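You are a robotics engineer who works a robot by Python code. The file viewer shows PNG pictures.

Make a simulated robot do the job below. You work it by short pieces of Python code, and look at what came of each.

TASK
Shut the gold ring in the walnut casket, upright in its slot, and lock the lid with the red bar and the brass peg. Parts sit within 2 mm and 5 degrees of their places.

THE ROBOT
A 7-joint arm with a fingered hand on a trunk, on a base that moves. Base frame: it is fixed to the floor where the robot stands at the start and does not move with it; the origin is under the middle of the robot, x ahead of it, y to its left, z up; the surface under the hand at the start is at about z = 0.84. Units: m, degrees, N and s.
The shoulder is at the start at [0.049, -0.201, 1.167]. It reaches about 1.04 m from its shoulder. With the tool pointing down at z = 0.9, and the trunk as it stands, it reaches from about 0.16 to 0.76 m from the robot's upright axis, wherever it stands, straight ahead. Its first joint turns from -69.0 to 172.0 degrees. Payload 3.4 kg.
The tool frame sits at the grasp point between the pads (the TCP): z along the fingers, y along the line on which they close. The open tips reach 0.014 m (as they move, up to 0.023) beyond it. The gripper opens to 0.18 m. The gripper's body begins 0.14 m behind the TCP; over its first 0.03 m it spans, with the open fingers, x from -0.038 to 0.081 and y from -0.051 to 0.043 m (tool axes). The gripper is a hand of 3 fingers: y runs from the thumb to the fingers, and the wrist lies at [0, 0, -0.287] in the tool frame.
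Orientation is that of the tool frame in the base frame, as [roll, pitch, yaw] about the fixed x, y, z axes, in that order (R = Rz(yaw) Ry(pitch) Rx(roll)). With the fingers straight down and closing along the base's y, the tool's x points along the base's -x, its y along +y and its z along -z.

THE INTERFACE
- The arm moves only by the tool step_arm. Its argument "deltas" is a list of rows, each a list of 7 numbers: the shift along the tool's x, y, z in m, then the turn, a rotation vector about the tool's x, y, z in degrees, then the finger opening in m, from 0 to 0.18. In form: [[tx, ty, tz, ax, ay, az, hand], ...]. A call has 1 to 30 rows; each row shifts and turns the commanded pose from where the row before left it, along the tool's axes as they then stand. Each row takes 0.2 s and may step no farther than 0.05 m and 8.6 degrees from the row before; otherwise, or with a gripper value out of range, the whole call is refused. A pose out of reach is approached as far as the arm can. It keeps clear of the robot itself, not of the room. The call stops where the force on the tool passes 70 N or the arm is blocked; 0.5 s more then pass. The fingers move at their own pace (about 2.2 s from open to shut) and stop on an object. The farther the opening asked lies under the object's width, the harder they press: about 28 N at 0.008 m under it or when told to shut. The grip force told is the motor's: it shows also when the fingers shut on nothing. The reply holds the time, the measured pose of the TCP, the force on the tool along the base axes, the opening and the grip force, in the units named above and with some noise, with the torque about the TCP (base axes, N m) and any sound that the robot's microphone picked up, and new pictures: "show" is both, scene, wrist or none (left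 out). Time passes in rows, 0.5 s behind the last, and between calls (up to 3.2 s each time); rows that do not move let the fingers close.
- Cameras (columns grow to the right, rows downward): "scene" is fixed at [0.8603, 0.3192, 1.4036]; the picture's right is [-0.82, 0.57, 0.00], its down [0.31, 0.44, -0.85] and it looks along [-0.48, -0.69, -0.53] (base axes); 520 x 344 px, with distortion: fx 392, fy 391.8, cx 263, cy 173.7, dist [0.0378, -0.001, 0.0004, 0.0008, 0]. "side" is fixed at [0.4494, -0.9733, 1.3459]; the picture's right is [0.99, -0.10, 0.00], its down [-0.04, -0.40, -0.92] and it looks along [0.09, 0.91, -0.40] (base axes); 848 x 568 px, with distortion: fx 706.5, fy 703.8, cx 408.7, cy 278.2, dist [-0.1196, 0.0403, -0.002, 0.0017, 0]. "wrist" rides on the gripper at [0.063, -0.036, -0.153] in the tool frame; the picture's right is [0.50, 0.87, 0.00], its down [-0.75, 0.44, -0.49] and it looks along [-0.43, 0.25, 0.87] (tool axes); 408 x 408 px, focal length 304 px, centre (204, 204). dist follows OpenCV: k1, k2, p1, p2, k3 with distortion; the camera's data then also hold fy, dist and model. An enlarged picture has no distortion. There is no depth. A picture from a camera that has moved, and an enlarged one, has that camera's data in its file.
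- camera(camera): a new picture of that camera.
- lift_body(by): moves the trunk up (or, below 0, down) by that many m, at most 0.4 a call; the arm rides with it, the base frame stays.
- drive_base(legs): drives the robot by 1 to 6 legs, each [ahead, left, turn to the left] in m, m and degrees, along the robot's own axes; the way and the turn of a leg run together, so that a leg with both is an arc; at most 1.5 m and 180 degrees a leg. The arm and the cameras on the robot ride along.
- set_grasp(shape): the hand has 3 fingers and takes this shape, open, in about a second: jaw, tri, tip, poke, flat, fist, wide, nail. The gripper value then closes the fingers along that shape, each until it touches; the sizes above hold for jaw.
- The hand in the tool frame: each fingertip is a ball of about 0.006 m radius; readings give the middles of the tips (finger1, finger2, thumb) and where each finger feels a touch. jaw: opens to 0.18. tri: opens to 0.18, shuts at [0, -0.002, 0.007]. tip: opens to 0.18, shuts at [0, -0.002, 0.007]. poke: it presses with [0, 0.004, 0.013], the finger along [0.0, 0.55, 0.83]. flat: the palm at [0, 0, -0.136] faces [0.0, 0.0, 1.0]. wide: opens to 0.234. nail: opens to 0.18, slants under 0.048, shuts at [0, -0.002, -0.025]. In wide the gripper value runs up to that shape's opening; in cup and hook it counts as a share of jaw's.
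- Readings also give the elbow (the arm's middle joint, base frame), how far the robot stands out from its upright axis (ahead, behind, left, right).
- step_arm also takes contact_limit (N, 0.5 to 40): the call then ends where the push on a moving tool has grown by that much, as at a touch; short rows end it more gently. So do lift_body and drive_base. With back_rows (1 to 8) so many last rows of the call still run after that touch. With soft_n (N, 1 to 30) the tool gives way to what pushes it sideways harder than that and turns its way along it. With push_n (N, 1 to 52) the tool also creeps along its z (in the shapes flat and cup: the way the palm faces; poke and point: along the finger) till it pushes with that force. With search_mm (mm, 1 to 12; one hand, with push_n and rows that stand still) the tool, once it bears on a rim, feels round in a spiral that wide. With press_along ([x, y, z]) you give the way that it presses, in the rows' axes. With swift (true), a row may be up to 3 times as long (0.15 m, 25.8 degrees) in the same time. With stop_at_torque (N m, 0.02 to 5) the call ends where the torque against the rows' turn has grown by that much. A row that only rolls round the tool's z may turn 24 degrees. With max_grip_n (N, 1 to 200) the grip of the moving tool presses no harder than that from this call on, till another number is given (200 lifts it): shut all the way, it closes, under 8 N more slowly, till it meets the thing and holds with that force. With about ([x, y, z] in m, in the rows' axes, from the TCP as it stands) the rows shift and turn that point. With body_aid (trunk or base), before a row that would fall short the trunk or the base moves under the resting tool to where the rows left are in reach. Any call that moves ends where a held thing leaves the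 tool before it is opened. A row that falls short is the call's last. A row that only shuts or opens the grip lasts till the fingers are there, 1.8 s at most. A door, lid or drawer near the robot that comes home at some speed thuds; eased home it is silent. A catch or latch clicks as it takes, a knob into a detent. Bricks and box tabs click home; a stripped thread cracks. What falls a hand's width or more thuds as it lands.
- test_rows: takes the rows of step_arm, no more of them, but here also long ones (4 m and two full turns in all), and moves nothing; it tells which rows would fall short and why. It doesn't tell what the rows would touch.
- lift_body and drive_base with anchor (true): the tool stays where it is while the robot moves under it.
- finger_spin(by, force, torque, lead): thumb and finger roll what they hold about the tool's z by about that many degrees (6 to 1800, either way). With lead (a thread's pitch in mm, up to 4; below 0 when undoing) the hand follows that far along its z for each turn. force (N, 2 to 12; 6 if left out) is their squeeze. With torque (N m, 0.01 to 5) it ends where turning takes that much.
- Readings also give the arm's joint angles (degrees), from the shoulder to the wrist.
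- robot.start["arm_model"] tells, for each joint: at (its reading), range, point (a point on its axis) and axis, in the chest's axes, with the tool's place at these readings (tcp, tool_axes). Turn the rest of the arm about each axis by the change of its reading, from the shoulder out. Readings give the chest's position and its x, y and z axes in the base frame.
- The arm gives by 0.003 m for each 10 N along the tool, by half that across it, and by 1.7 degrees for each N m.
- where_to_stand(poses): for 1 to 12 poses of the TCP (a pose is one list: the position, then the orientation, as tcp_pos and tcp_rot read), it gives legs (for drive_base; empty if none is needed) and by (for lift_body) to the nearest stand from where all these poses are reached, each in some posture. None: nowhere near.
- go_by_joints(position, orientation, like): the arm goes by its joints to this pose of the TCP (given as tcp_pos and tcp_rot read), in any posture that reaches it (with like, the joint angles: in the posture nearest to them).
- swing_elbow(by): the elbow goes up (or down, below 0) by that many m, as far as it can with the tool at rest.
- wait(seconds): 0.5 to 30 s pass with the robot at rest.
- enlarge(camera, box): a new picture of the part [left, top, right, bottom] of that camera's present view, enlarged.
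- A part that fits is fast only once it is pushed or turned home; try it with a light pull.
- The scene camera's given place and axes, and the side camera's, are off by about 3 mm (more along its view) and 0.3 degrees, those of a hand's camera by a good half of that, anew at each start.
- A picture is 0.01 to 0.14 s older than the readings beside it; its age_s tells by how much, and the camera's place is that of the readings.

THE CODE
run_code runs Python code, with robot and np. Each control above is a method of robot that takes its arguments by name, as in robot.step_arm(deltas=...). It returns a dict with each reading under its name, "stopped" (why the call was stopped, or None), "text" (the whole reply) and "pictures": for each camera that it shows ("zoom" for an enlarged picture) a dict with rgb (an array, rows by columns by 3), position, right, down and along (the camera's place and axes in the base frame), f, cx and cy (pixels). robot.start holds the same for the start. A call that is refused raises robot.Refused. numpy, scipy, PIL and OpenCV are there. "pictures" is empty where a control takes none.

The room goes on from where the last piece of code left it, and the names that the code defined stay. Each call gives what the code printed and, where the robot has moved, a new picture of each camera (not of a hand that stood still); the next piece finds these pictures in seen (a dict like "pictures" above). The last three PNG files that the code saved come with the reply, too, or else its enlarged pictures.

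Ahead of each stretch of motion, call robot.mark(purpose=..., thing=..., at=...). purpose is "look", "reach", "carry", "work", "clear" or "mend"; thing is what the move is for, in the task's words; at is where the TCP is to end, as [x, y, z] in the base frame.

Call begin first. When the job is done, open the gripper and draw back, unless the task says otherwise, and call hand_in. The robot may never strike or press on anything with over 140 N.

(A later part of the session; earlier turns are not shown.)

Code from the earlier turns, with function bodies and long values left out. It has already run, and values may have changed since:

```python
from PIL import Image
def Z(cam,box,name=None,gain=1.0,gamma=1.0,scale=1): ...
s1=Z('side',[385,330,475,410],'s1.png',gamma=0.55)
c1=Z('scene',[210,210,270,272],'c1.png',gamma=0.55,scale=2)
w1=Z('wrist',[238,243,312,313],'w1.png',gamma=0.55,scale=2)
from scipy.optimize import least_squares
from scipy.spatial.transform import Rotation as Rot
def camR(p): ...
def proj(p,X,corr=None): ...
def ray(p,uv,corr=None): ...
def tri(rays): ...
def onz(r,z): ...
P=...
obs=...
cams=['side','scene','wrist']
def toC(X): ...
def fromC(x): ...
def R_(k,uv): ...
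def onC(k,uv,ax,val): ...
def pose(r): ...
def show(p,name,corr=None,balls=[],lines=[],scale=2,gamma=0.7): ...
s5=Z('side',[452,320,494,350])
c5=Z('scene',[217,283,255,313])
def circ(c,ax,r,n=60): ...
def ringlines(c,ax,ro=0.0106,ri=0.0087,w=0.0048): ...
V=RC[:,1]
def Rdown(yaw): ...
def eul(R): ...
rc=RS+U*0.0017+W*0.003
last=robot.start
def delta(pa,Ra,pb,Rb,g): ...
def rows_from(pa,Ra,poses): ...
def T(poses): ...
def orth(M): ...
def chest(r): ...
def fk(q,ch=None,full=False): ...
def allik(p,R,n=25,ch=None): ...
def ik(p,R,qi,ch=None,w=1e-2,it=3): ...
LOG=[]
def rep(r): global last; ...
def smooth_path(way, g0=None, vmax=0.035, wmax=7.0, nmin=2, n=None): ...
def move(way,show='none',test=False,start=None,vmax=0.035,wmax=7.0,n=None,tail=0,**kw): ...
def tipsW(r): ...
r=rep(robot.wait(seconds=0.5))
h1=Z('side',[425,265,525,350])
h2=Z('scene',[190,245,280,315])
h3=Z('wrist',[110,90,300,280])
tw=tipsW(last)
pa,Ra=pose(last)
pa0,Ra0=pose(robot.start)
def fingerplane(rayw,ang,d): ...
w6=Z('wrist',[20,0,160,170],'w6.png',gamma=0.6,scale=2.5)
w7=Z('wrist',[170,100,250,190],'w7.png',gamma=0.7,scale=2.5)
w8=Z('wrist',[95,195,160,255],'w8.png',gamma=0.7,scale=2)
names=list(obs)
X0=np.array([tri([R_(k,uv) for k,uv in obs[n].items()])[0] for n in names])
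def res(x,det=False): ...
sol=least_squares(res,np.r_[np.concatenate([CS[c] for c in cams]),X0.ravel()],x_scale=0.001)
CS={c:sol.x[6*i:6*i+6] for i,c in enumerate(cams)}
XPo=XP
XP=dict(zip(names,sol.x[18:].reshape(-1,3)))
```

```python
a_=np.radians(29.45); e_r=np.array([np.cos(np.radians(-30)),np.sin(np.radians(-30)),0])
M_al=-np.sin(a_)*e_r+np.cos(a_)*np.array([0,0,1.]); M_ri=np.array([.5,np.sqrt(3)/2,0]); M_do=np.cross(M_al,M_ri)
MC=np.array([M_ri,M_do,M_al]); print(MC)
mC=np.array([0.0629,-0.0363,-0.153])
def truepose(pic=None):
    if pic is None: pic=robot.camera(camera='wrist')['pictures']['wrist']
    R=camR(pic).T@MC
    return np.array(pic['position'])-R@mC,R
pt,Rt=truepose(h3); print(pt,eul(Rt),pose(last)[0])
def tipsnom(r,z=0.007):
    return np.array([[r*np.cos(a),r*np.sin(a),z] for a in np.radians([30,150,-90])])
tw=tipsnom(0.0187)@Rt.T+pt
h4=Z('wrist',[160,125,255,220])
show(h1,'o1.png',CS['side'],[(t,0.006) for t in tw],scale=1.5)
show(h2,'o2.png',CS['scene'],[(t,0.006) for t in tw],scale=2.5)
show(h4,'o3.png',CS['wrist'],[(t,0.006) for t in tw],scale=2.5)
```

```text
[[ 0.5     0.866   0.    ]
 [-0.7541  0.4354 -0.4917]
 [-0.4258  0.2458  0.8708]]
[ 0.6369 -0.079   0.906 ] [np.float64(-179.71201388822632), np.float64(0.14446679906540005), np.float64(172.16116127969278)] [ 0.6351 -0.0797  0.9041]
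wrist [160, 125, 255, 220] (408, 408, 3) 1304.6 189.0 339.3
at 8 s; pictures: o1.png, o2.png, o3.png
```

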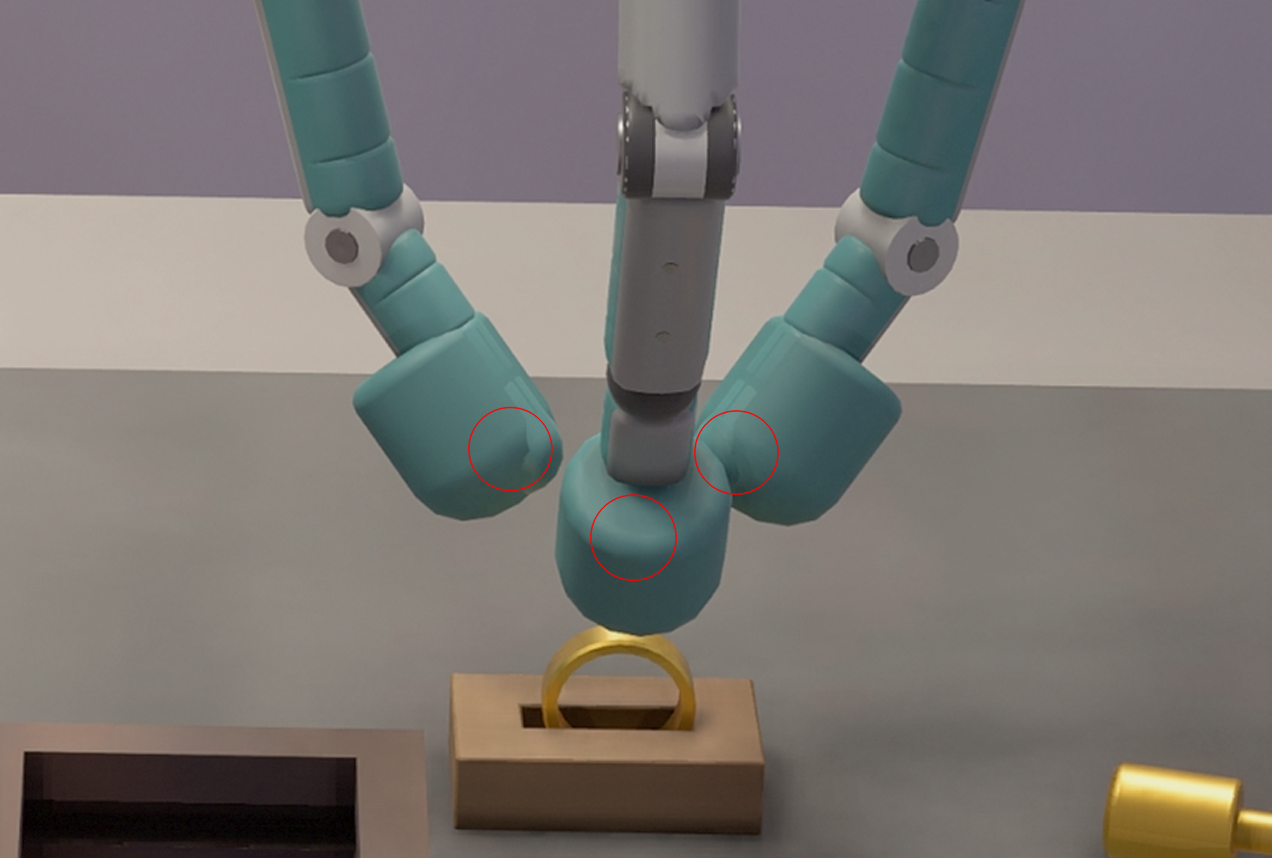

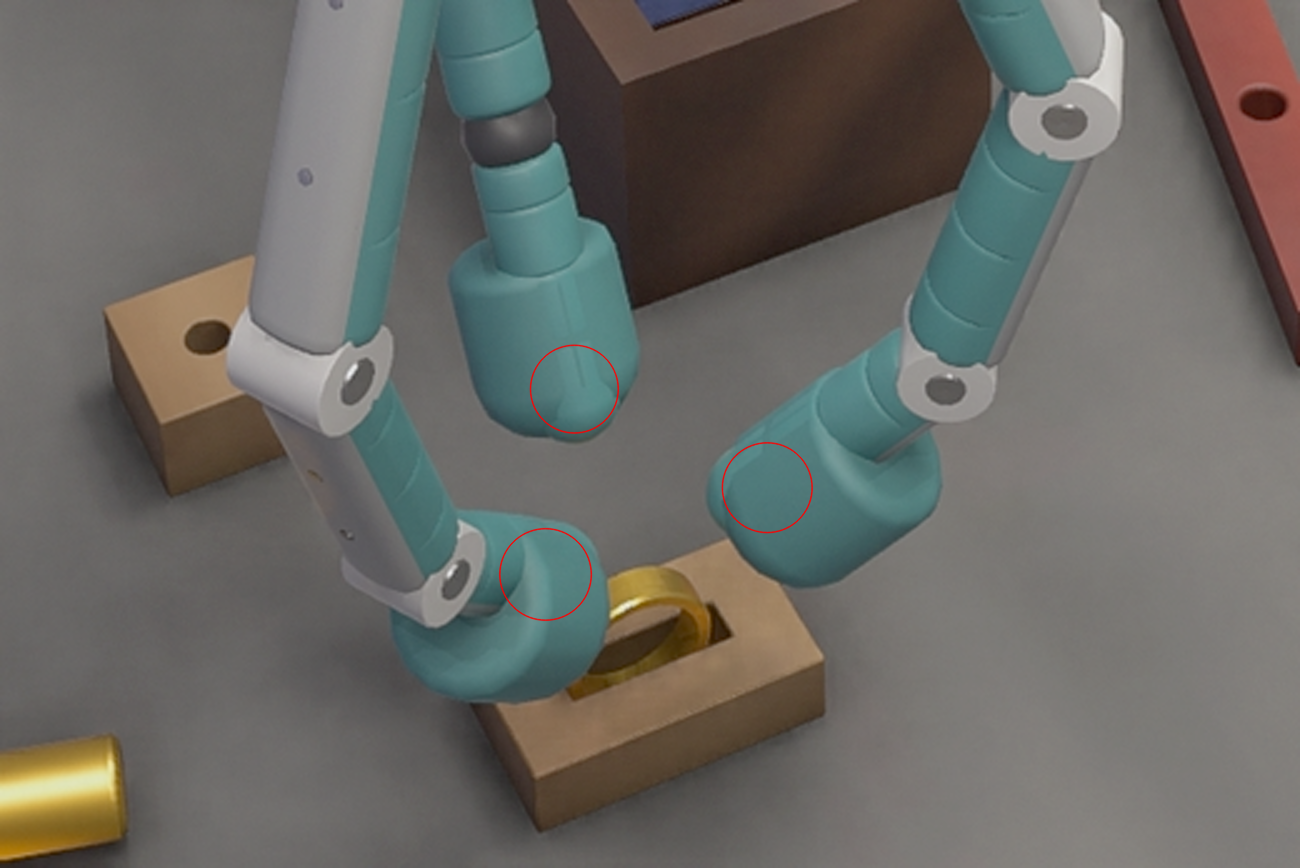

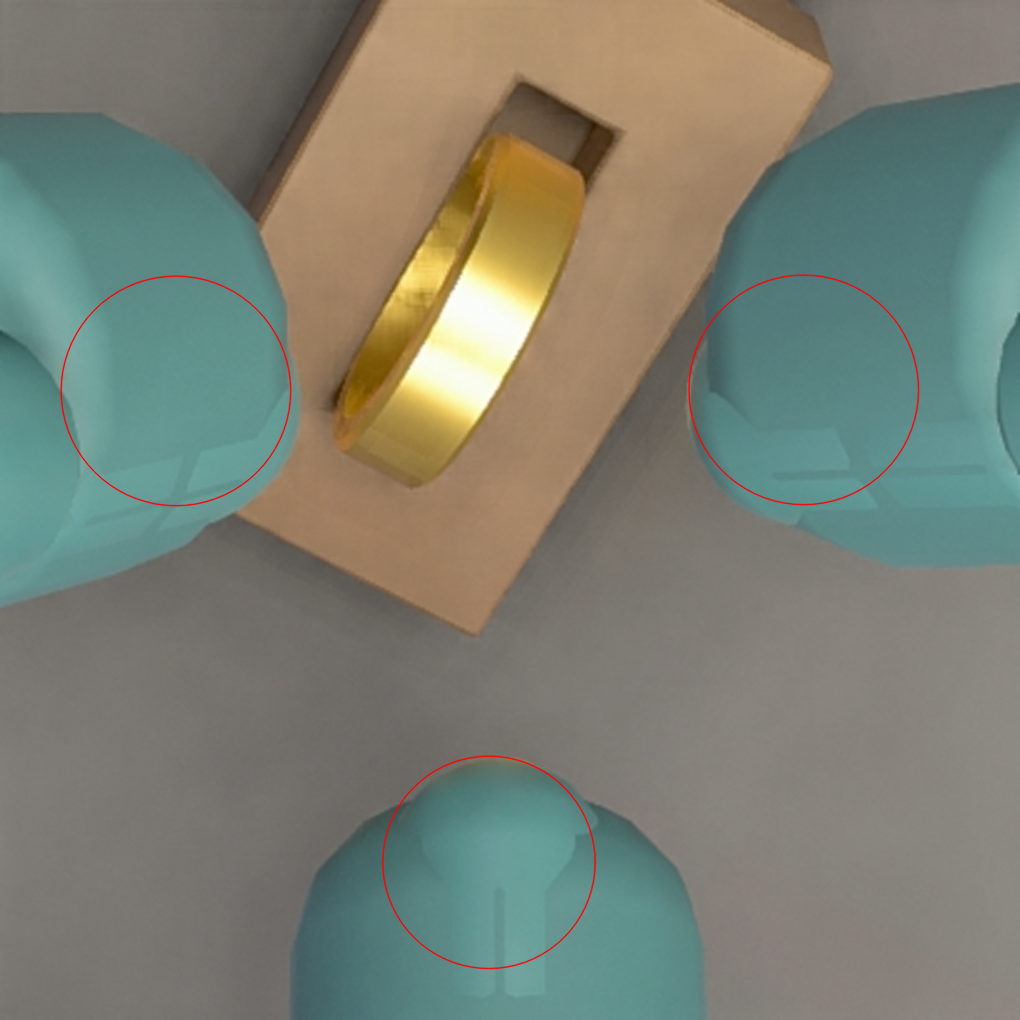

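```python
P['h1']=(h1,1.5,'side');P['h2']=(h2,2.5,'scene');P['h4']=(h4,2.5,'wrist')
sil=[('h4',2,[(298,400),(293,435),(275,473),(245,504),(215,522)]),('h4',0,[(688,400),(695,450),(715,483),(750,511),(790,525)]),('h4',1,[(500,758),(450,770),(425,788),(550,770),(575,790)]),
 ('h1',0,[(562,455),(557,475),(545,489)]),('h2',2,[(578,442),(600,436),(617,420),(556,436)]),('h2',0,[(707,490),(712,515),(722,531),(714,468)])]
discs=[('h1',30,-1,(342,245)),('h1',150,1,(922,254)),('h2',30,1,(945,388)),('h2',150,-1,(456,579))]
def res2(x,det=False):
    y=x[-8:]; r=list(res(x[:-8],det)); cs={c:x[6*i:6*i+6] for i,c in enumerate(cams)}
    p_=pt+Rt@y[:3]; tw=tipsnom(y[4])@Rt.T+p_
    for k,i,pts in sil:
        p,s,c=P[k]
        e=[]
        for uv in pts:
            C,d=ray(p,np.array(uv)/s,cs[c]); e.append(np.linalg.norm(np.cross(tw[i]-C,d))-y[3])
        if det: print(k,i,np.round(np.array(e)*1000,2))
        r+=list(np.array(e)/0.0002)
    for k,a,sg,uv in discs:
        p,s,c=P[k]; a=np.radians(a)
        X=p_+Rt@(y[5]*np.array([np.cos(a),np.sin(a),0])+[0,0,y[6]]+sg*y[7]*np.array([-np.sin(a),np.cos(a),0]))
        e=(proj(p,X,cs[c])[0]-np.array(uv)/s)/p['f']*np.linalg.norm(X-p['position'])
        if det: print(k,(e*1000).round(2))
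        r+=list(e/0.0003)
    r+=list(y[:3]/0.0004)+[(y[4]-0.0187)/0.0003]
    return np.array(r)
sol2=least_squares(res2,np.r_[sol.x,0,0,0,0.0063,0.0187,0.043,-0.022,0.007],x_scale=0.001)
CS={c:sol2.x[6*i:6*i+6] for i,c in enumerate(cams)}
for c in cams: print(c,CS[c][:3]*1000,np.degrees(CS[c][3:]))
XP=dict(zip(names,sol2.x[18:-8].reshape(-1,3)))
print(sol2.x[-8:]*1000); print(np.sqrt(np.mean(sol2.fun**2))); res2(sol2.x,True)
for n in ['T--','T++','B--','R--','S--','L--','b--']: print(n,XP[n],(XP[n]-XPo[n])*1000)
```

```text
side [0.2731 1.3026 3.9509] [ 0.1927  0.0243 -0.1088]
scene [ 3.0999 -3.1306 -5.7247] [-0.1184  0.2321  0.1057]
wrist [-1.4985 -0.6341  1.9146] [-0.0884  0.1739  0.1654]
[ -0.0823   0.08    -0.0205   6.3442  18.5004  43.6324 -22.523    7.2449]
0.9099871859938288
T++ w6 [ 0.15 -0.21]
I++ w6 [-0.04 -0.16]
S-- w6 [ 0.08 -0.15]
S+- w6 [0.08 0.19]
S-+ w6 [ 0.12 -0.08]
Sh w6 [-0.07 -0.02]
R-- w7 [ 0.05 -0.06]
R++ w7 [0.17 0.21]
R-+ w7 [ 0.12 -0.04]
B++ w6 [ 0.05 -0.03]
h4 2 [-0.28 -0.34 -0.34 -0.24 -0.03]
h4 0 [-0.54 -0.4  -0.32 -0.2  -0.02]
h4 1 [-0.14 -0.4  -0.57  0.11  0.13]
h1 0 [0.1  0.14 0.12]
h2 2 [-0.17  0.44  0.96 -0.83]
h2 0 [0.84 0.6  0.55 0.82]
h1 [0.24 0.08]
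h1 [ 0.44 -0.07]
h2 [-0.26  0.13]
h2 [-0.26 -0.09]
T-- [ 0.5225 -0.2276  0.8972] [0.5142 1.8204 1.252 ]
T++ [ 0.5959 -0.1468  0.8977] [0.6349 2.0021 1.6554]
B-- [ 0.5226 -0.2271  0.8503] [0.5499 2.0189 1.273 ]
R-- [ 0.6109 -0.091   0.8625] [0.5706 2.2049 1.9151]
S-- [ 0.6448 -0.1764  0.8662] [0.637  2.1289 1.6002]
L-- [ 0.6789 -0.3494  0.8553] [0.6516 2.0065 0.9106]
b-- [ 0.4741 -0.1554  0.8622] [0.5146 1.9838 1.5241]
at 8 s; pictures: none, as the robot has not moved
```

```python
O=(XP['T-+']+XP['T++']+XP['T--']+XP['T+-'])/4; O[2]-=0.047
vv=(XP['T-+']+XP['T++']-XP['T--']-XP['T+-'])/2; uu=(XP['T++']+XP['T+-']-XP['T--']-XP['T-+'])/2
print(O,np.degrees(np.arctan2(uu[1],uu[0])),np.degrees(np.arctan2(vv[1],vv[0]))-90,np.linalg.norm(uu),np.linalg.norm(vv))
PSI=-7.7; RC=Rot.from_euler('z',PSI,degrees=True).as_matrix(); U,V,W=RC.T
RS=np.mean([XP[k] for k in ['R--','R+-','R++','R-+']],0); print(toC(RS))
BOX=[((-30.9,-44.9,0),(-21.8,44.9,47)),((21.8,-44.9,0),(30.9,44.9,47)),((-30.9,36.7,0),(30.9,44.9,47)),((-30.9,-44.9,0),(30.9,-16.6,33)),((-30.9,-44.9,0),(30.9,44.9,18.4))]
def dbox(X,boxes=BOX):
    return np.min([np.linalg.norm(np.maximum(np.maximum(np.array(a)-X,X-np.array(b)),0),axis=-1) for a,b in boxes],0)
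def slant(r): return np.radians(40.4+(18.5-r)*0.33)
def fingerpts(r,a,n=20):
    er=np.array([np.cos(np.radians(a)),np.sin(np.radians(a)),0]); s=slant(r); t=np.linspace(0,38,n)[:,None]
    return r*er+[0,0,7]+t*(np.sin(s)*er-np.array([0,0,np.cos(s)]))
def Rring(beta): return RC@Rot.from_euler('y',-beta,degrees=True).as_matrix()@Rdown(-30)
PIN=np.array([0.5*10.3*np.cos(np.radians(-30)),0.5*10.3*np.sin(np.radians(-30)),7])
for beta in [0,10,14,18,22,26,30]:
    Rl=RC.T@Rring(beta); row=[]
    for p_ in [0,1,2,3,4,5,6]:
        for z in np.arange(50,28,-0.1):
            t=np.array([-p_,9.9,z])-Rl@PIN
            if min(dbox(fingerpts(11.6,a)@Rl.T+t).min() for a in(30,150,-90))<6.4: break
        row.append(z-np.sqrt(10**2-p_**2)-11-18.4)
    print(beta,np.round(row,1))
qn=np.array(last['joint angles'])
for beta in [18,22]:
    for nm,pp in [('ring',RS+[0,0,.02]),('slot',fromC([0,10,44]))]:
        for sd in [qn,qn+[-15,5,25,0,-15,10,0],qn+[15,0,-25,0,15,-10,0]]:
            s=sd.copy(); s[6]=168; q,e=ik(pp,Rring(beta),s); print(beta,nm,q.round(0),round(e,4))
```

```text
[ 0.5592 -0.1872  0.8504] -7.607574946784788 -7.750963533040931 0.06185366878948152 0.08985278810710133
[ 60.1563 115.1733  12.29  ]
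0 [10.6 10.5  9.5  8.6  8.   7.4  7. ]
10 [8.2 6.8 5.3 4.  2.7 1.6 0.7]
14 [6.7 5.  3.2 1.7 0.2 0.4 1.1]
18 [4.9 2.8 0.6 0.3 0.6 1.1 2.7]
22 [2.6 0.8 0.9 1.2 1.5 2.6 4.3]
26 [1.7 1.8 1.9 2.2 2.8 4.1 5.7]
30 [2.7 2.8 2.9 3.3 4.3 5.5 6.9]
18 ring [  65.   25.  -44.   96. -135.  110.  172.] 0.0
18 ring [  65.   25.  -44.   96. -135.  110.  172.] 0.0
18 ring [ 132.   18. -147.   89.  -59.   45.  172.] 0.0279
18 slot [  57.   40.  -35.  113. -127.  114.  172.] 0.0
18 slot [  57.   40.  -35.  113. -127.  114.  172.] 0.0
18 slot [ 139.   38. -147.  105.  -72.   49.  172.] 0.0373
22 ring [  63.   25.  -42.  100. -139.  110.  172.] 0.0
22 ring [  63.   25.  -42.  100. -139.  110.  172.] 0.0
22 ring [ 132.   19. -147.   90.  -61.   43.  172.] 0.043
22 slot [  54.   40.  -33.  117. -131.  113.  172.] 0.0
22 slot [  54.   40.  -33.  117. -131.  113.  172.] 0.0
22 slot [ 139.   40. -147.  106.  -74.   47.  172.] 0.051
at 8 s; pictures: none, as the robot has not moved
```

```python
def sd_caps(X,a,b,r):
    ab=b-a; t=np.clip((X-a)@ab/(ab@ab),0,1); return np.linalg.norm(X-a-t[...,None]*ab,axis=-1)-r
def sd_rcyl(X,c,ax,R,h,rr):
    d=X-c; t=d@ax; q=np.linalg.norm(d-t[...,None]*ax,axis=-1)
    a=q-R+rr; b=np.abs(t)-h+rr
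    return np.minimum(np.maximum(a,b),0)+np.hypot(np.maximum(a,0),np.maximum(b,0))-rr
def sd_box(X,a,b):
    a=np.array(a);b=np.array(b); q=np.abs(X-(a+b)/2)-(b-a)/2
    return np.linalg.norm(np.maximum(q,0),axis=-1)+np.minimum(q.max(-1),0)
def sd_hand(Xt,rs,fat=True):
    ds=[]
    for r,a in zip(rs,(30,150,-90)):
        er=np.array([np.cos(np.radians(a)),np.sin(np.radians(a)),0]); s=slant(r); ez=np.array([0,0,1.])
        tip=r*er+7*ez; ax=np.sin(s)*er-np.cos(s)*ez; out=np.cos(s)*er+np.sin(s)*ez
        dip=tip+38.5*ax; pip=(58-(18.5-r)*0.33)*er-71*ez
        ds+= [sd_caps(Xt,tip,dip,6.35),sd_caps(Xt,dip,pip,6.8),sd_caps(Xt,pip,33*er-140*ez,7.5)]
        if fat:
            c=tip+6.0*out
            ds.append(np.maximum(sd_rcyl(Xt,c+ax*14,ax,12.2,20,8),(Xt-c)@ax-20))
    return np.min(ds,0)
def sd_ring(X,c,ax): 
    d=X-c; t=d@ax; q=np.linalg.norm(d-t[...,None]*ax,axis=-1)
    a=np.abs(q-9.9)-1.1; b=np.abs(t)-2.7
    return np.minimum(np.maximum(a,b),0)+np.hypot(np.maximum(a,0),np.maximum(b,0))
CB=[((-30.9,-44.9,0),(-21.8,44.9,47)),((21.8,-44.9,0),(30.9,44.9,47)),((-30.9,36.7,0),(30.9,44.9,47)),((-30.9,-23.6,0),(30.9,-16.6,33)),((-30.9,-44.9,0),(30.9,-38.3,33)),((-30.9,-44.9,0),(30.9,-20,28.2)),
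    ((-30.9,-44.9,0),(30.9,6.7,18.4)),((-30.9,13.1,0),(30.9,44.9,18.4)),((-30.9,0,0),(-12,20,18.4)),((12,0,0),(30.9,20,18.4)),((-30.9,0,0),(30.9,20,10.4))]
def render(Cc,target,objs,half=35,n=170,up=(0,0,1)):
    al=target-Cc; D=np.linalg.norm(al); al/=D; ri=np.cross(al,up); ri/=np.linalg.norm(ri); do=np.cross(al,ri)
    g=np.linspace(-half,half,n); d=al*D+g[None,:,None]*ri+g[:,None,None]*do; d=(d/np.linalg.norm(d,axis=-1,keepdims=True)).reshape(-1,3)
    t=np.full(len(d),max(D-110.,10)); act=np.arange(len(d))
    F=lambda X:np.array([f(X) for f,c in objs])
    for i in range(70):
        s=F(Cc+d[act]*t[act,None]).min(0); t[act]+=s; act=act[(s>0.03)&(t[act]<D+120)]
    X=Cc+d*t[:,None]; S=F(X); k=S.argmin(0); s0=S.min(0)
    nrm=np.stack([F(X+e*0.05).min(0)-s0 for e in np.eye(3)],-1); nrm/=np.linalg.norm(nrm,axis=-1,keepdims=True)+1e-9
    col=np.array([c for f,c in objs])[k]*(0.6+0.4*(nrm@np.array([.3,-.4,.86])))[:,None]; col[s0>0.5]=128
    return np.clip(col,0,255).reshape(n,n,3).astype(np.uint8)
def ringcfg(yawrel,beta):
    free={30:0,90:2,150:1}[yawrel]; af=np.radians((30,150,-90)[free])
    pin=np.array([-5.15*np.cos(af),-5.15*np.sin(af),7]); Rz_=Rdown(yawrel)
    sg=np.sign((Rz_@pin)[0])
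    return Rot.from_euler('y',sg*beta,degrees=True).as_matrix()@Rz_,pin,sg,free
rowsI=[]
for yr in (30,90,150):
    Rl,pin,sg,free=ringcfg(yr,19); ims=[]
    for zc in (70,30):
        c=np.array([0,9.9,zc]); t=c+[sg*2.3,0,9.9]-Rl@pin
        objs=[(lambda X:sd_hand((X-t)@Rl,[10.3]*3),(60,180,180)),(lambda X:sd_ring(X,c,np.array([0,1.,0])),(255,200,0)),(lambda X:np.min([sd_box(X,a,b) for a,b in CB],0),(150,100,80))]
        for Cc in [t+Rl@(mC*1000),toC(s1['position']),toC(c1['position'])]:
            ims.append(render(Cc,c,objs,half=28))
    rowsI.append(np.hstack(ims))
Image.fromarray(np.vstack(rowsI)).resize((1530,765)).save('o1.png')
```

```text
at 8 s; pictures: o1.png
```

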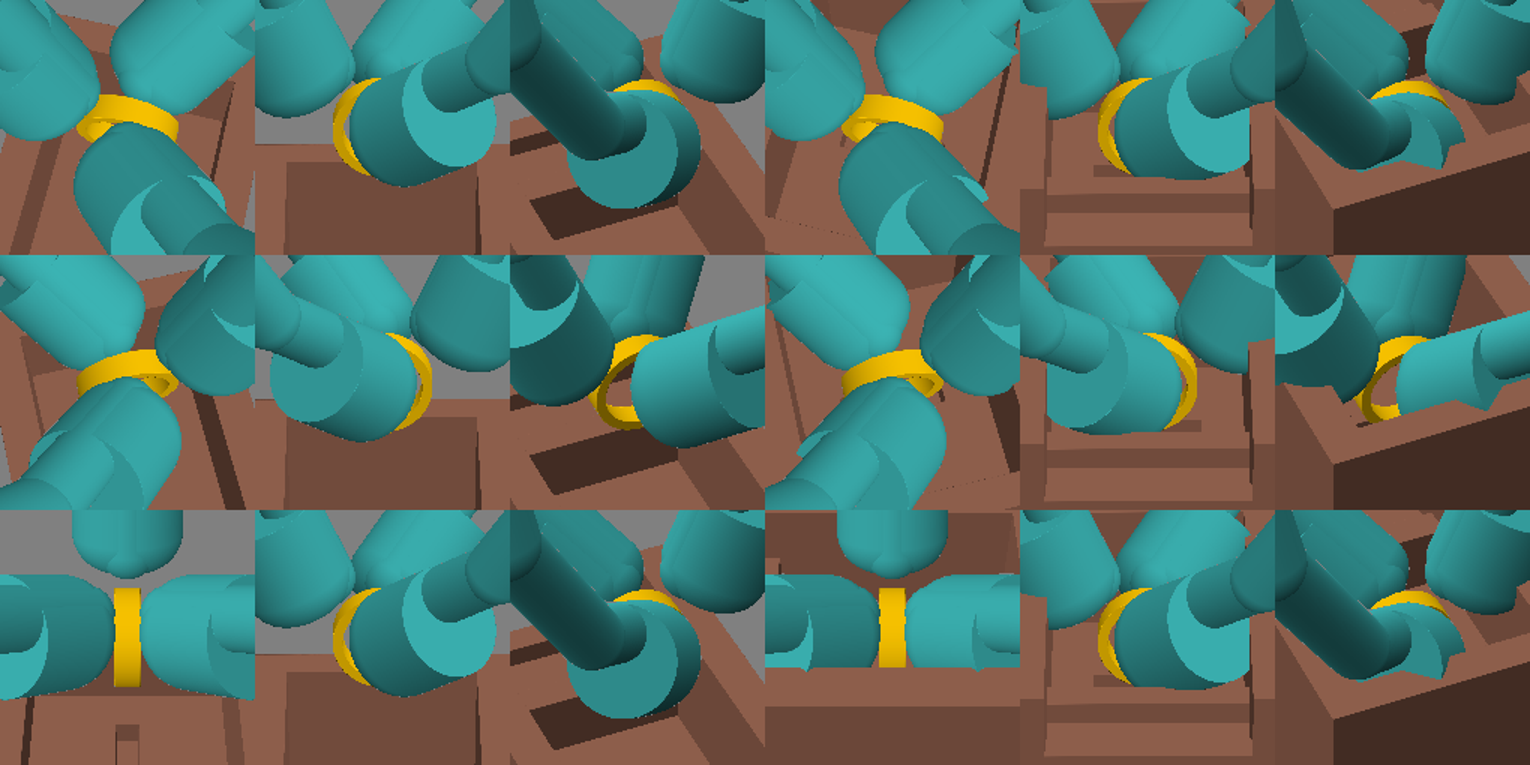

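```python
P['s5']=(s5,1,'side');P['c5']=(c5,2,'scene')
def raymin(f,C,d,c0,span=0.02,n=401):
    t=(c0-C)@d+np.linspace(-span,span,n); return f(C+t[:,None]*d).min()
def sd_ring2(X,c,ax,ro=0.011,ri=0.0088,w=0.0056,b=0.0005):
    d=X-c; t=d@ax; q=np.linalg.norm(d-t[:,None]*ax,axis=-1)
    a=np.abs(q-(ro+ri)/2)-(ro-ri)/2+b; e=np.abs(t)-w/2+b
    return np.minimum(np.maximum(a,e),0)+np.hypot(np.maximum(a,0),np.maximum(e,0))-b
def fit_ring(sil,c0,free_dims=False,w=0.0056,ro=0.011):
    rays=[R_(k,uv) for k,pts in sil.items() for uv in pts]
    def f(x):
        c=c0+RC@x[:3]/1000; ax=RC@Rot.from_euler('xz',x[3:5],degrees=True).apply([0,1,0])
        ro_,w_=(x[5]/1000,x[6]/1000) if free_dims else (ro,w)
        return np.array([raymin(lambda X:sd_ring2(X,c,ax,ro_,ro_-0.0022,w_),C,d,c0) for C,d in rays])*1000
    s=least_squares(f,np.array([0,0,0,0,0,ro*1000,w*1000.])[:7 if free_dims else 5],diff_step=None,x_scale=1,loss='soft_l1',f_scale=0.2,jac='3-point')
    print('fit',s.x.round(2),'res',s.fun.round(2))
    return c0+RC@s.x[:3]/1000,RC@Rot.from_euler('xz',s.x[3:5],degrees=True).apply([0,1,0])
rc0=RS+U*0.0017+W*0.003
silr={'w7':[(470,424),(510,438),(552,462),(560,490),(550,535),(520,605),(480,682),(440,745),(405,787),(385,797),(345,780),(303,755),(296,735),(305,695),(330,640),(370,565),(410,500),(445,442)],
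 's5':[(428,166),(380,175),(340,208),(318,265),(480,179),(520,215),(539,275)],'c5':[(490,177),(420,197),(360,243),(315,320),(315,360),(560,200),(598,250),(612,295)]}
rc,rax=fit_ring(silr,rc0,True); print(rc,toC(rc))
for p,n,c,s in [(s5,'o1.png','side',1),(c5,'o2.png','scene',2),(w7,'o3.png','wrist',2.5)]:
    show(p,n,CS[c],lines=ringlines(rc,rax,0.011,0.0088,0.0056),scale=s)
print([onC('w7',uv,2,12.2).round(1) for uv in [(490,360),(603,420),(497,371),(592,422)]])
```

```text
fit [-0.03 -0.13  0.09  0.76 -0.07 10.91  5.82] res [-0.02  0.08  0.08 -0.12 -0.03 -0.05 -0.    0.02  0.04 -0.07 -0.03 -0.15  0.03  0.15  0.03 -0.09 -0.18  0.14  0.22  0.29 -0.06 -0.1   0.06 -0.12  0.06 -0.05
  0.06 -0.04 -0.    0.08 -0.38 -0.04  0.11]
[ 0.6358 -0.0815  0.8658] [ 61.8282 115.0403  15.3847]
[array([ 47.9, 111.2,  12.2]), array([ 47.7, 118.7,  12.2]), array([ 48.3, 111.9,  12.2]), array([ 48.1, 118.2,  12.2])]
at 8 s; pictures: o1.png, o2.png, o3.png
```

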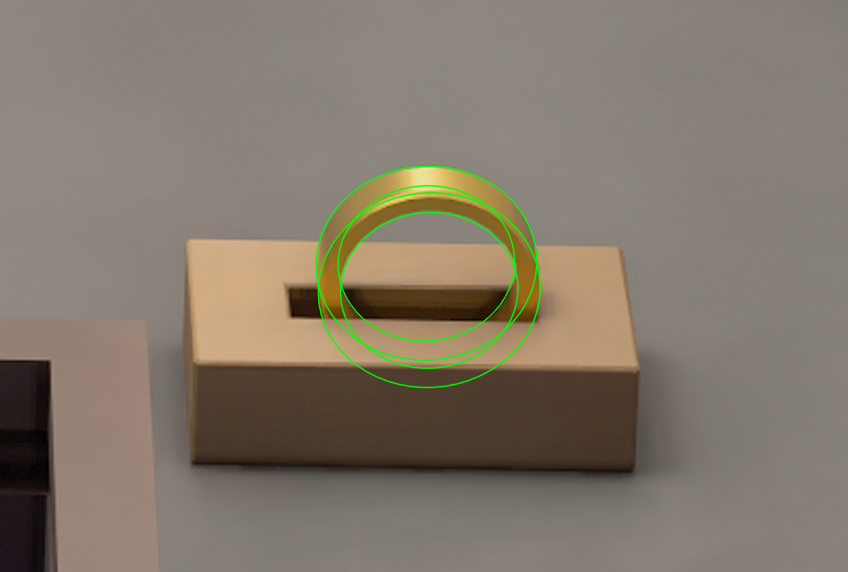

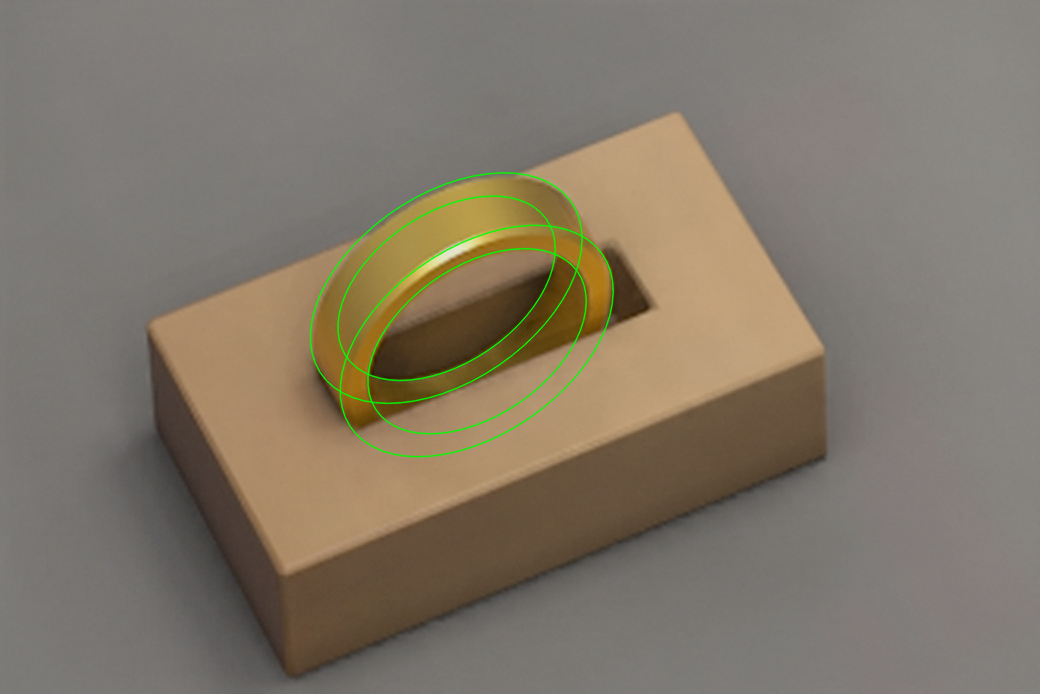

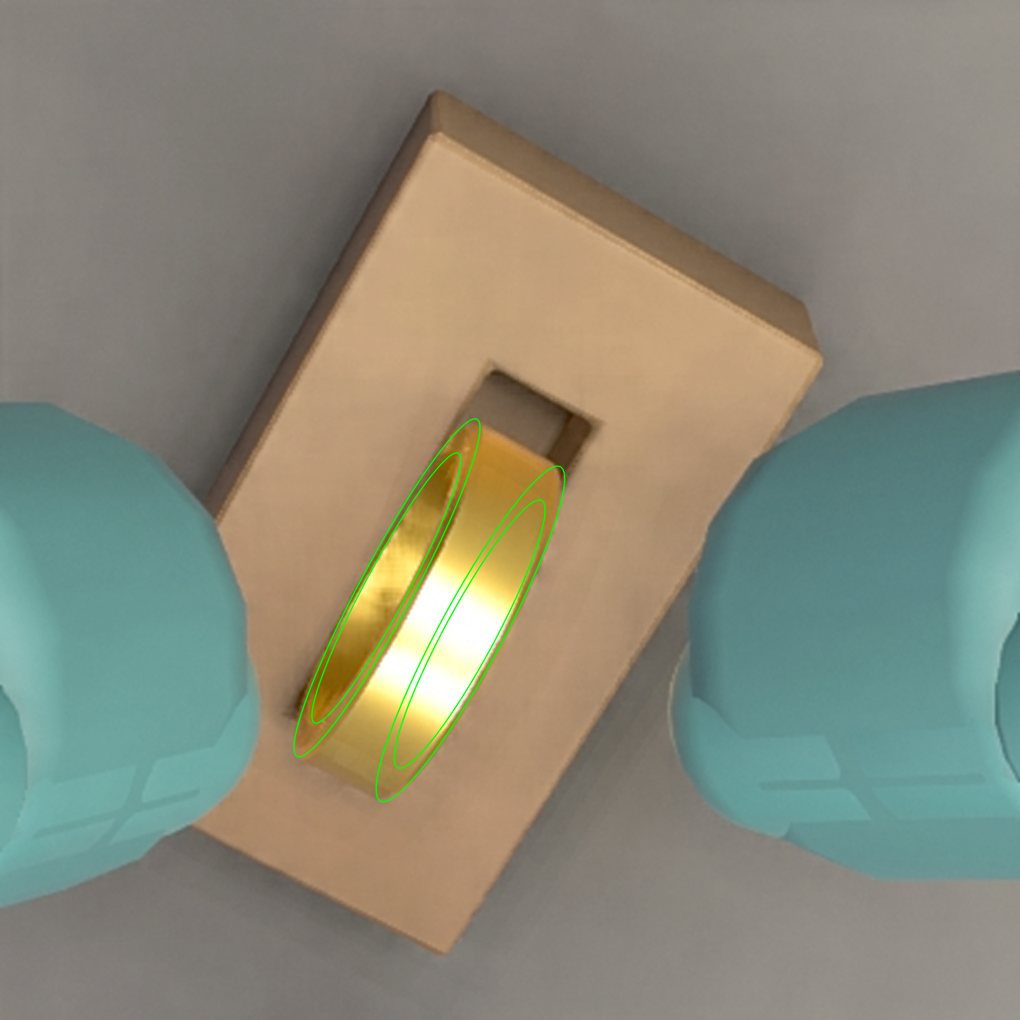

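```python
def mv(way,**kw):
    kw.setdefault('start',truepose())
    r=move(way,**kw)
    if not kw.get('test'):
        p,R=truepose(); pt_,Rt_=np.array(way[-1][0]),way[-1][1]
        print('true',toC(p).round(2),'err mm',((p-pt_)@RC*1000).round(2),'err deg',(Rot.from_matrix(R@Rt_.T).as_rotvec(degrees=True)@RC).round(2))
    return r
def rep(r):
    global last
    last=r; LOG.append(r)
    skip=('elbow','trunk travel','robot x','stands out','chest','shape')
    print('\n'.join(l for l in r['text'].split('\n') if not l.startswith(skip)))
    return r
BETA=20
Rl,pin,sg,free=ringcfg(30,BETA); pin[:2]*=10.7/10.3
RR=RC@Rl
ringTCP=rc+U*0.0022+W*0.00985-RR@pin/1000
print(toC(ringTCP),pin,sg)
mv([(ringTCP+W*0.012,RR,0.018)],test=True)
robot.mark(purpose='reach',thing='gold ring',at=[float(x) for x in ringTCP])
r=mv([(ringTCP+W*0.012,RR,0.018)])
```

```text
[ 61.395  115.0403  33.6423] [-4.6332 -2.675   7.    ] 1.0
8 every row is in reach
fingertips at the last pose, as now bent (base frame): [[0.615, -0.081, 0.895], [0.643, -0.068, 0.885], [0.639, -0.1, 0.885]]
time: 9.7
tcp_pos: [0.6341, -0.0825, 0.8956]
tcp_rot: [169.7, -17.3, -156.4]
ft_force: [-0.8, -0.8, 0.1]
wrist_torque: [-0.01, 0.0, 0.01]
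gripper_width: 0.0182
gripper_force: 0.1
fingertips: [[0.0129, 0.0082, 0.0063], [-0.0134, 0.0083, 0.0066], [-0.0001, -0.0144, 0.0069]]
joint angles: [95.0, 17.3, -90.3, 44.7, -78.5, 105.4, 96.7]
joints allow a turn about the tool's z of: [80.0, -260.0]
true [ 60.83 113.41  45.86] err mm [-0.56 -1.63  0.22] err deg [ 0.03  0.08 -0.23]
at 10 s; pictures: scene, wrist, side
```

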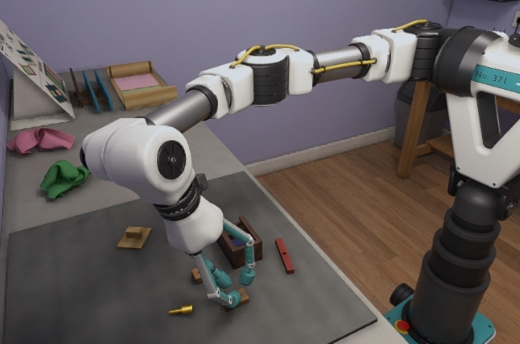

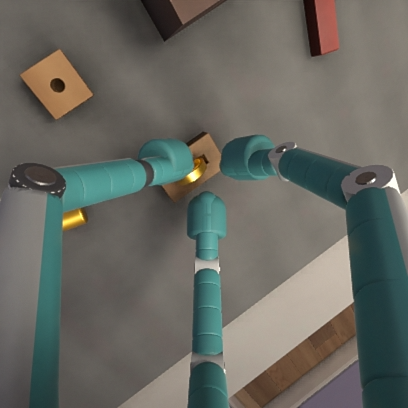

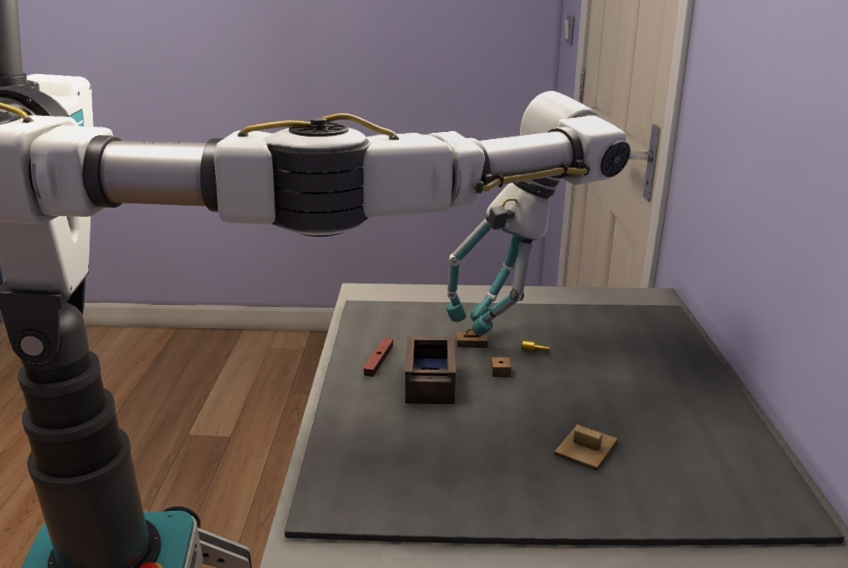

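```python
def boxat(cam,X,half):
    p=robot.camera(camera=cam)['pictures'][cam]
    Xc=camR(p)@(np.array(X)-p['position']); x,y=Xc[:2]/Xc[2]
    if 'dist' in p:
        k1,k2,p1,p2,k3=p['dist']; r2=x*x+y*y; f=1+k1*r2+k2*r2*r2; x,y=x*f+2*p1*x*y+p2*(r2+2*x*x),y*f+p1*(r2+2*y*y)+2*p2*x*y
    u,v=p['f']*x+p['cx'],p.get('fy',p['f'])*y+p['cy']; h=half*p['f']/Xc[2]
    H,Wd=p['rgb'].shape[:2]; hx=h*Wd/H
    b=[u-hx,v-h,u+hx,v+h]
    return [int(round(max(0,b[0]))),int(round(max(0,b[1]))),int(round(min(Wd,b[2]))),int(round(min(H,b[3])))]
SC={'side':1.25,'scene':2,'wrist':2.5}
def look(tag,X,half,balls=[],lines=[],cams=('side','scene','wrist'),gamma=0.7):
    for c in cams:
        p=robot.enlarge(camera=c,box=boxat(c,X,half))['pictures']['zoom']
        k=tag+c[:2]; P[k]=(p,SC[c],c)
        show(p,k+'.png',CS[c],balls,lines,SC[c],gamma)
def balls(rs=None):
    p,R=truepose()
    t=np.array(last['fingertips']) if rs is None else tipsnom(rs)
    return [(x,0.00635) for x in t@R.T+p]
look('a',rc+W*0.008,0.025,balls(0.0153),ringlines(rc,V,0.0109,0.0087,0.0056))
```

```text
at 10 s; pictures: asi.png, asc.png, awr.png
```

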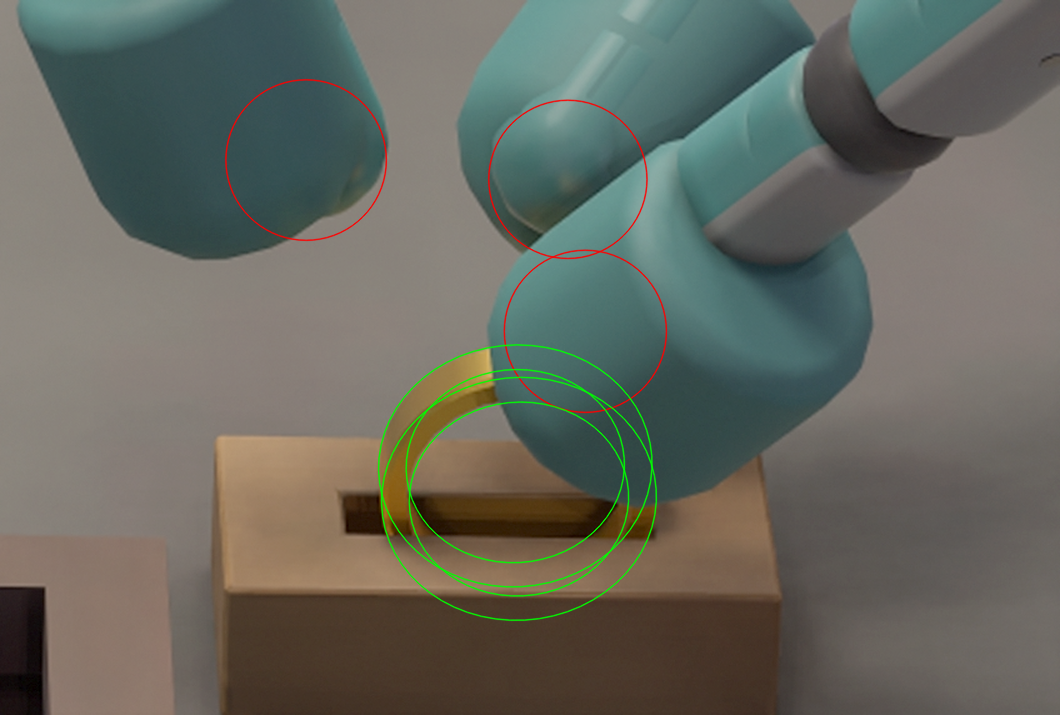

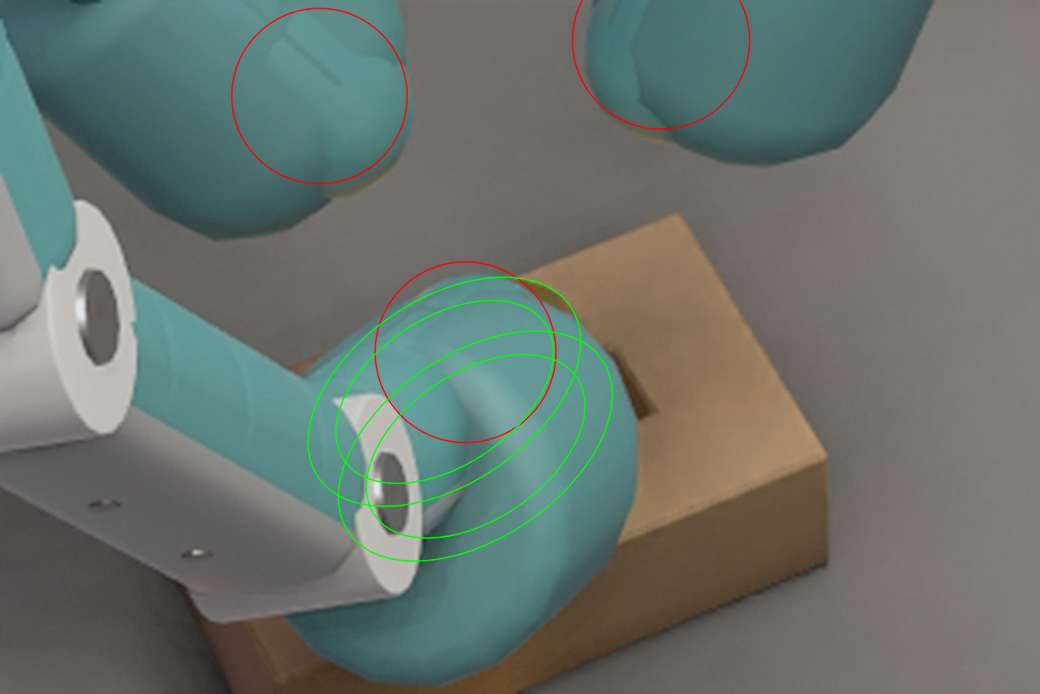

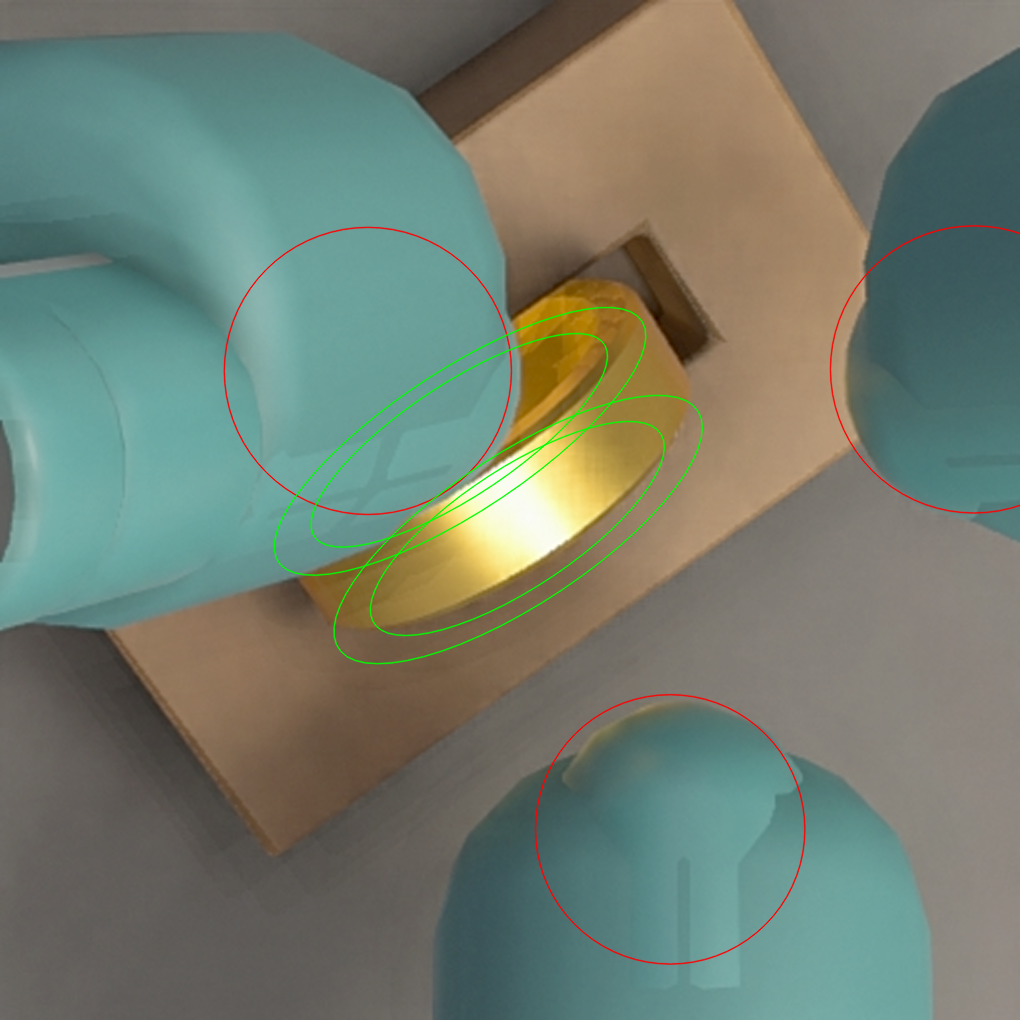

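```python
A=[]
for i in range(4):
    r=robot.wait(seconds=0.5); last=r
    p,R=truepose(); A.append(np.r_[toC(p),toC(r['tcp_pos'])])
    print(toC(p).round(2),np.round(eul(R),2),toC(r['tcp_pos']).round(2),r['tcp_rot'],r['fingertips'],r['mean force'])
print(np.mean(A,0),np.std(A,0))
```

```text
[ 60.66 113.48  45.56] [ 169.72  -17.26 -156.43] [ 60.12 113.92  44.9 ] [169.8, -17.3, -156.4] [[0.0129, 0.0082, 0.0063], [-0.0134, 0.0083, 0.0066], [-0.0001, -0.0144, 0.0069]] [-0.04, -0.32, -0.22]
[ 62.48 114.36  44.89] [ 169.79  -17.26 -156.4 ] [ 60.12 113.92  45.  ] [169.8, -17.3, -156.4] [[0.0129, 0.0082, 0.0063], [-0.0134, 0.0083, 0.0066], [-0.0001, -0.0144, 0.0069]] [-0.12, -0.38, 0.16]
[ 62.49 114.36  44.89] [ 169.79  -17.25 -156.4 ] [ 60.13 113.82  45.  ] [169.8, -17.3, -156.4] [[0.0129, 0.0082, 0.0063], [-0.0134, 0.0083, 0.0066], [-0.0001, -0.0144, 0.0069]] [0.05, 0.08, -0.05]
[ 62.48 114.36  44.89] [ 169.79  -17.26 -156.4 ] [ 60.13 113.82  45.  ] [169.8, -17.3, -156.4] [[0.0129, 0.0082, 0.0063], [-0.0134, 0.0083, 0.0066], [-0.0001, -0.0144, 0.0069]] [-0.13, 0.15, -0.32]
[ 62.0294 114.1417  45.0573  60.1272 113.8722  44.9777] [0.7897 0.38   0.2917 0.0067 0.0495 0.0433]
at 12 s; pictures: scene, wrist, side
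```

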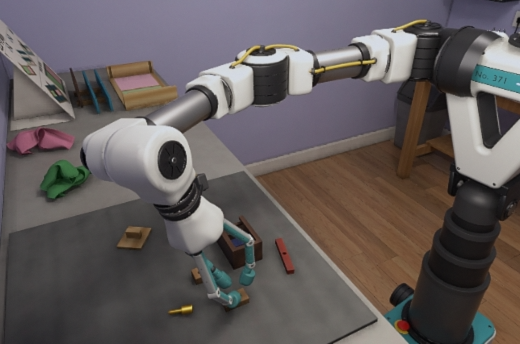

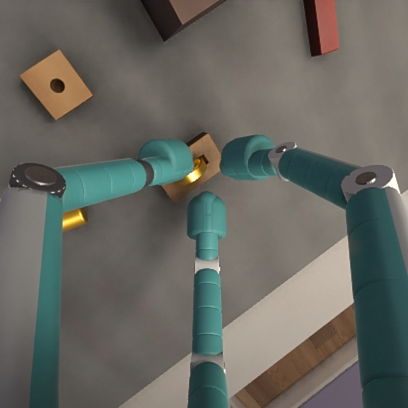

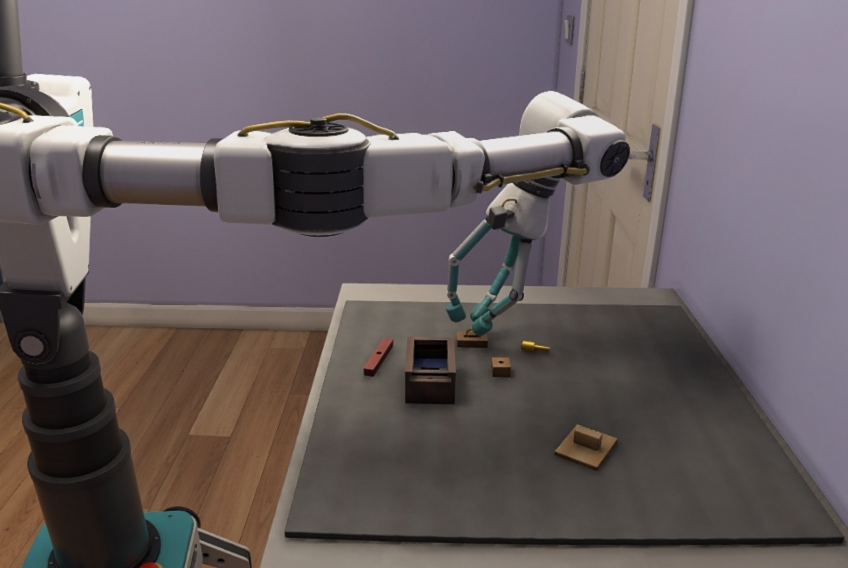

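```python
P['w9']=(Z('wrist',[10,0,190,180],'w9.png',gamma=0.6,scale=2.5),2.5,'wrist')
P['h5']=(Z('side',[430,240,545,350],'h5.png',gamma=0.7,scale=1.5),1.5,'side')
P['h6']=(Z('scene',[185,240,275,315],'h6.png',gamma=0.7,scale=2.5),2.5,'scene')
```

```text
wrist [10, 0, 190, 180] (408, 408, 3) 688.5 439.7 462.4
side [430, 240, 545, 350] (572, 848, 3) 3640.2 16.0 198.1
scene [185, 240, 275, 315] (347, 520, 3) 1824.1 413.3 -307.8
at 12 s; pictures: w9.png, h5.png, h6.png
```

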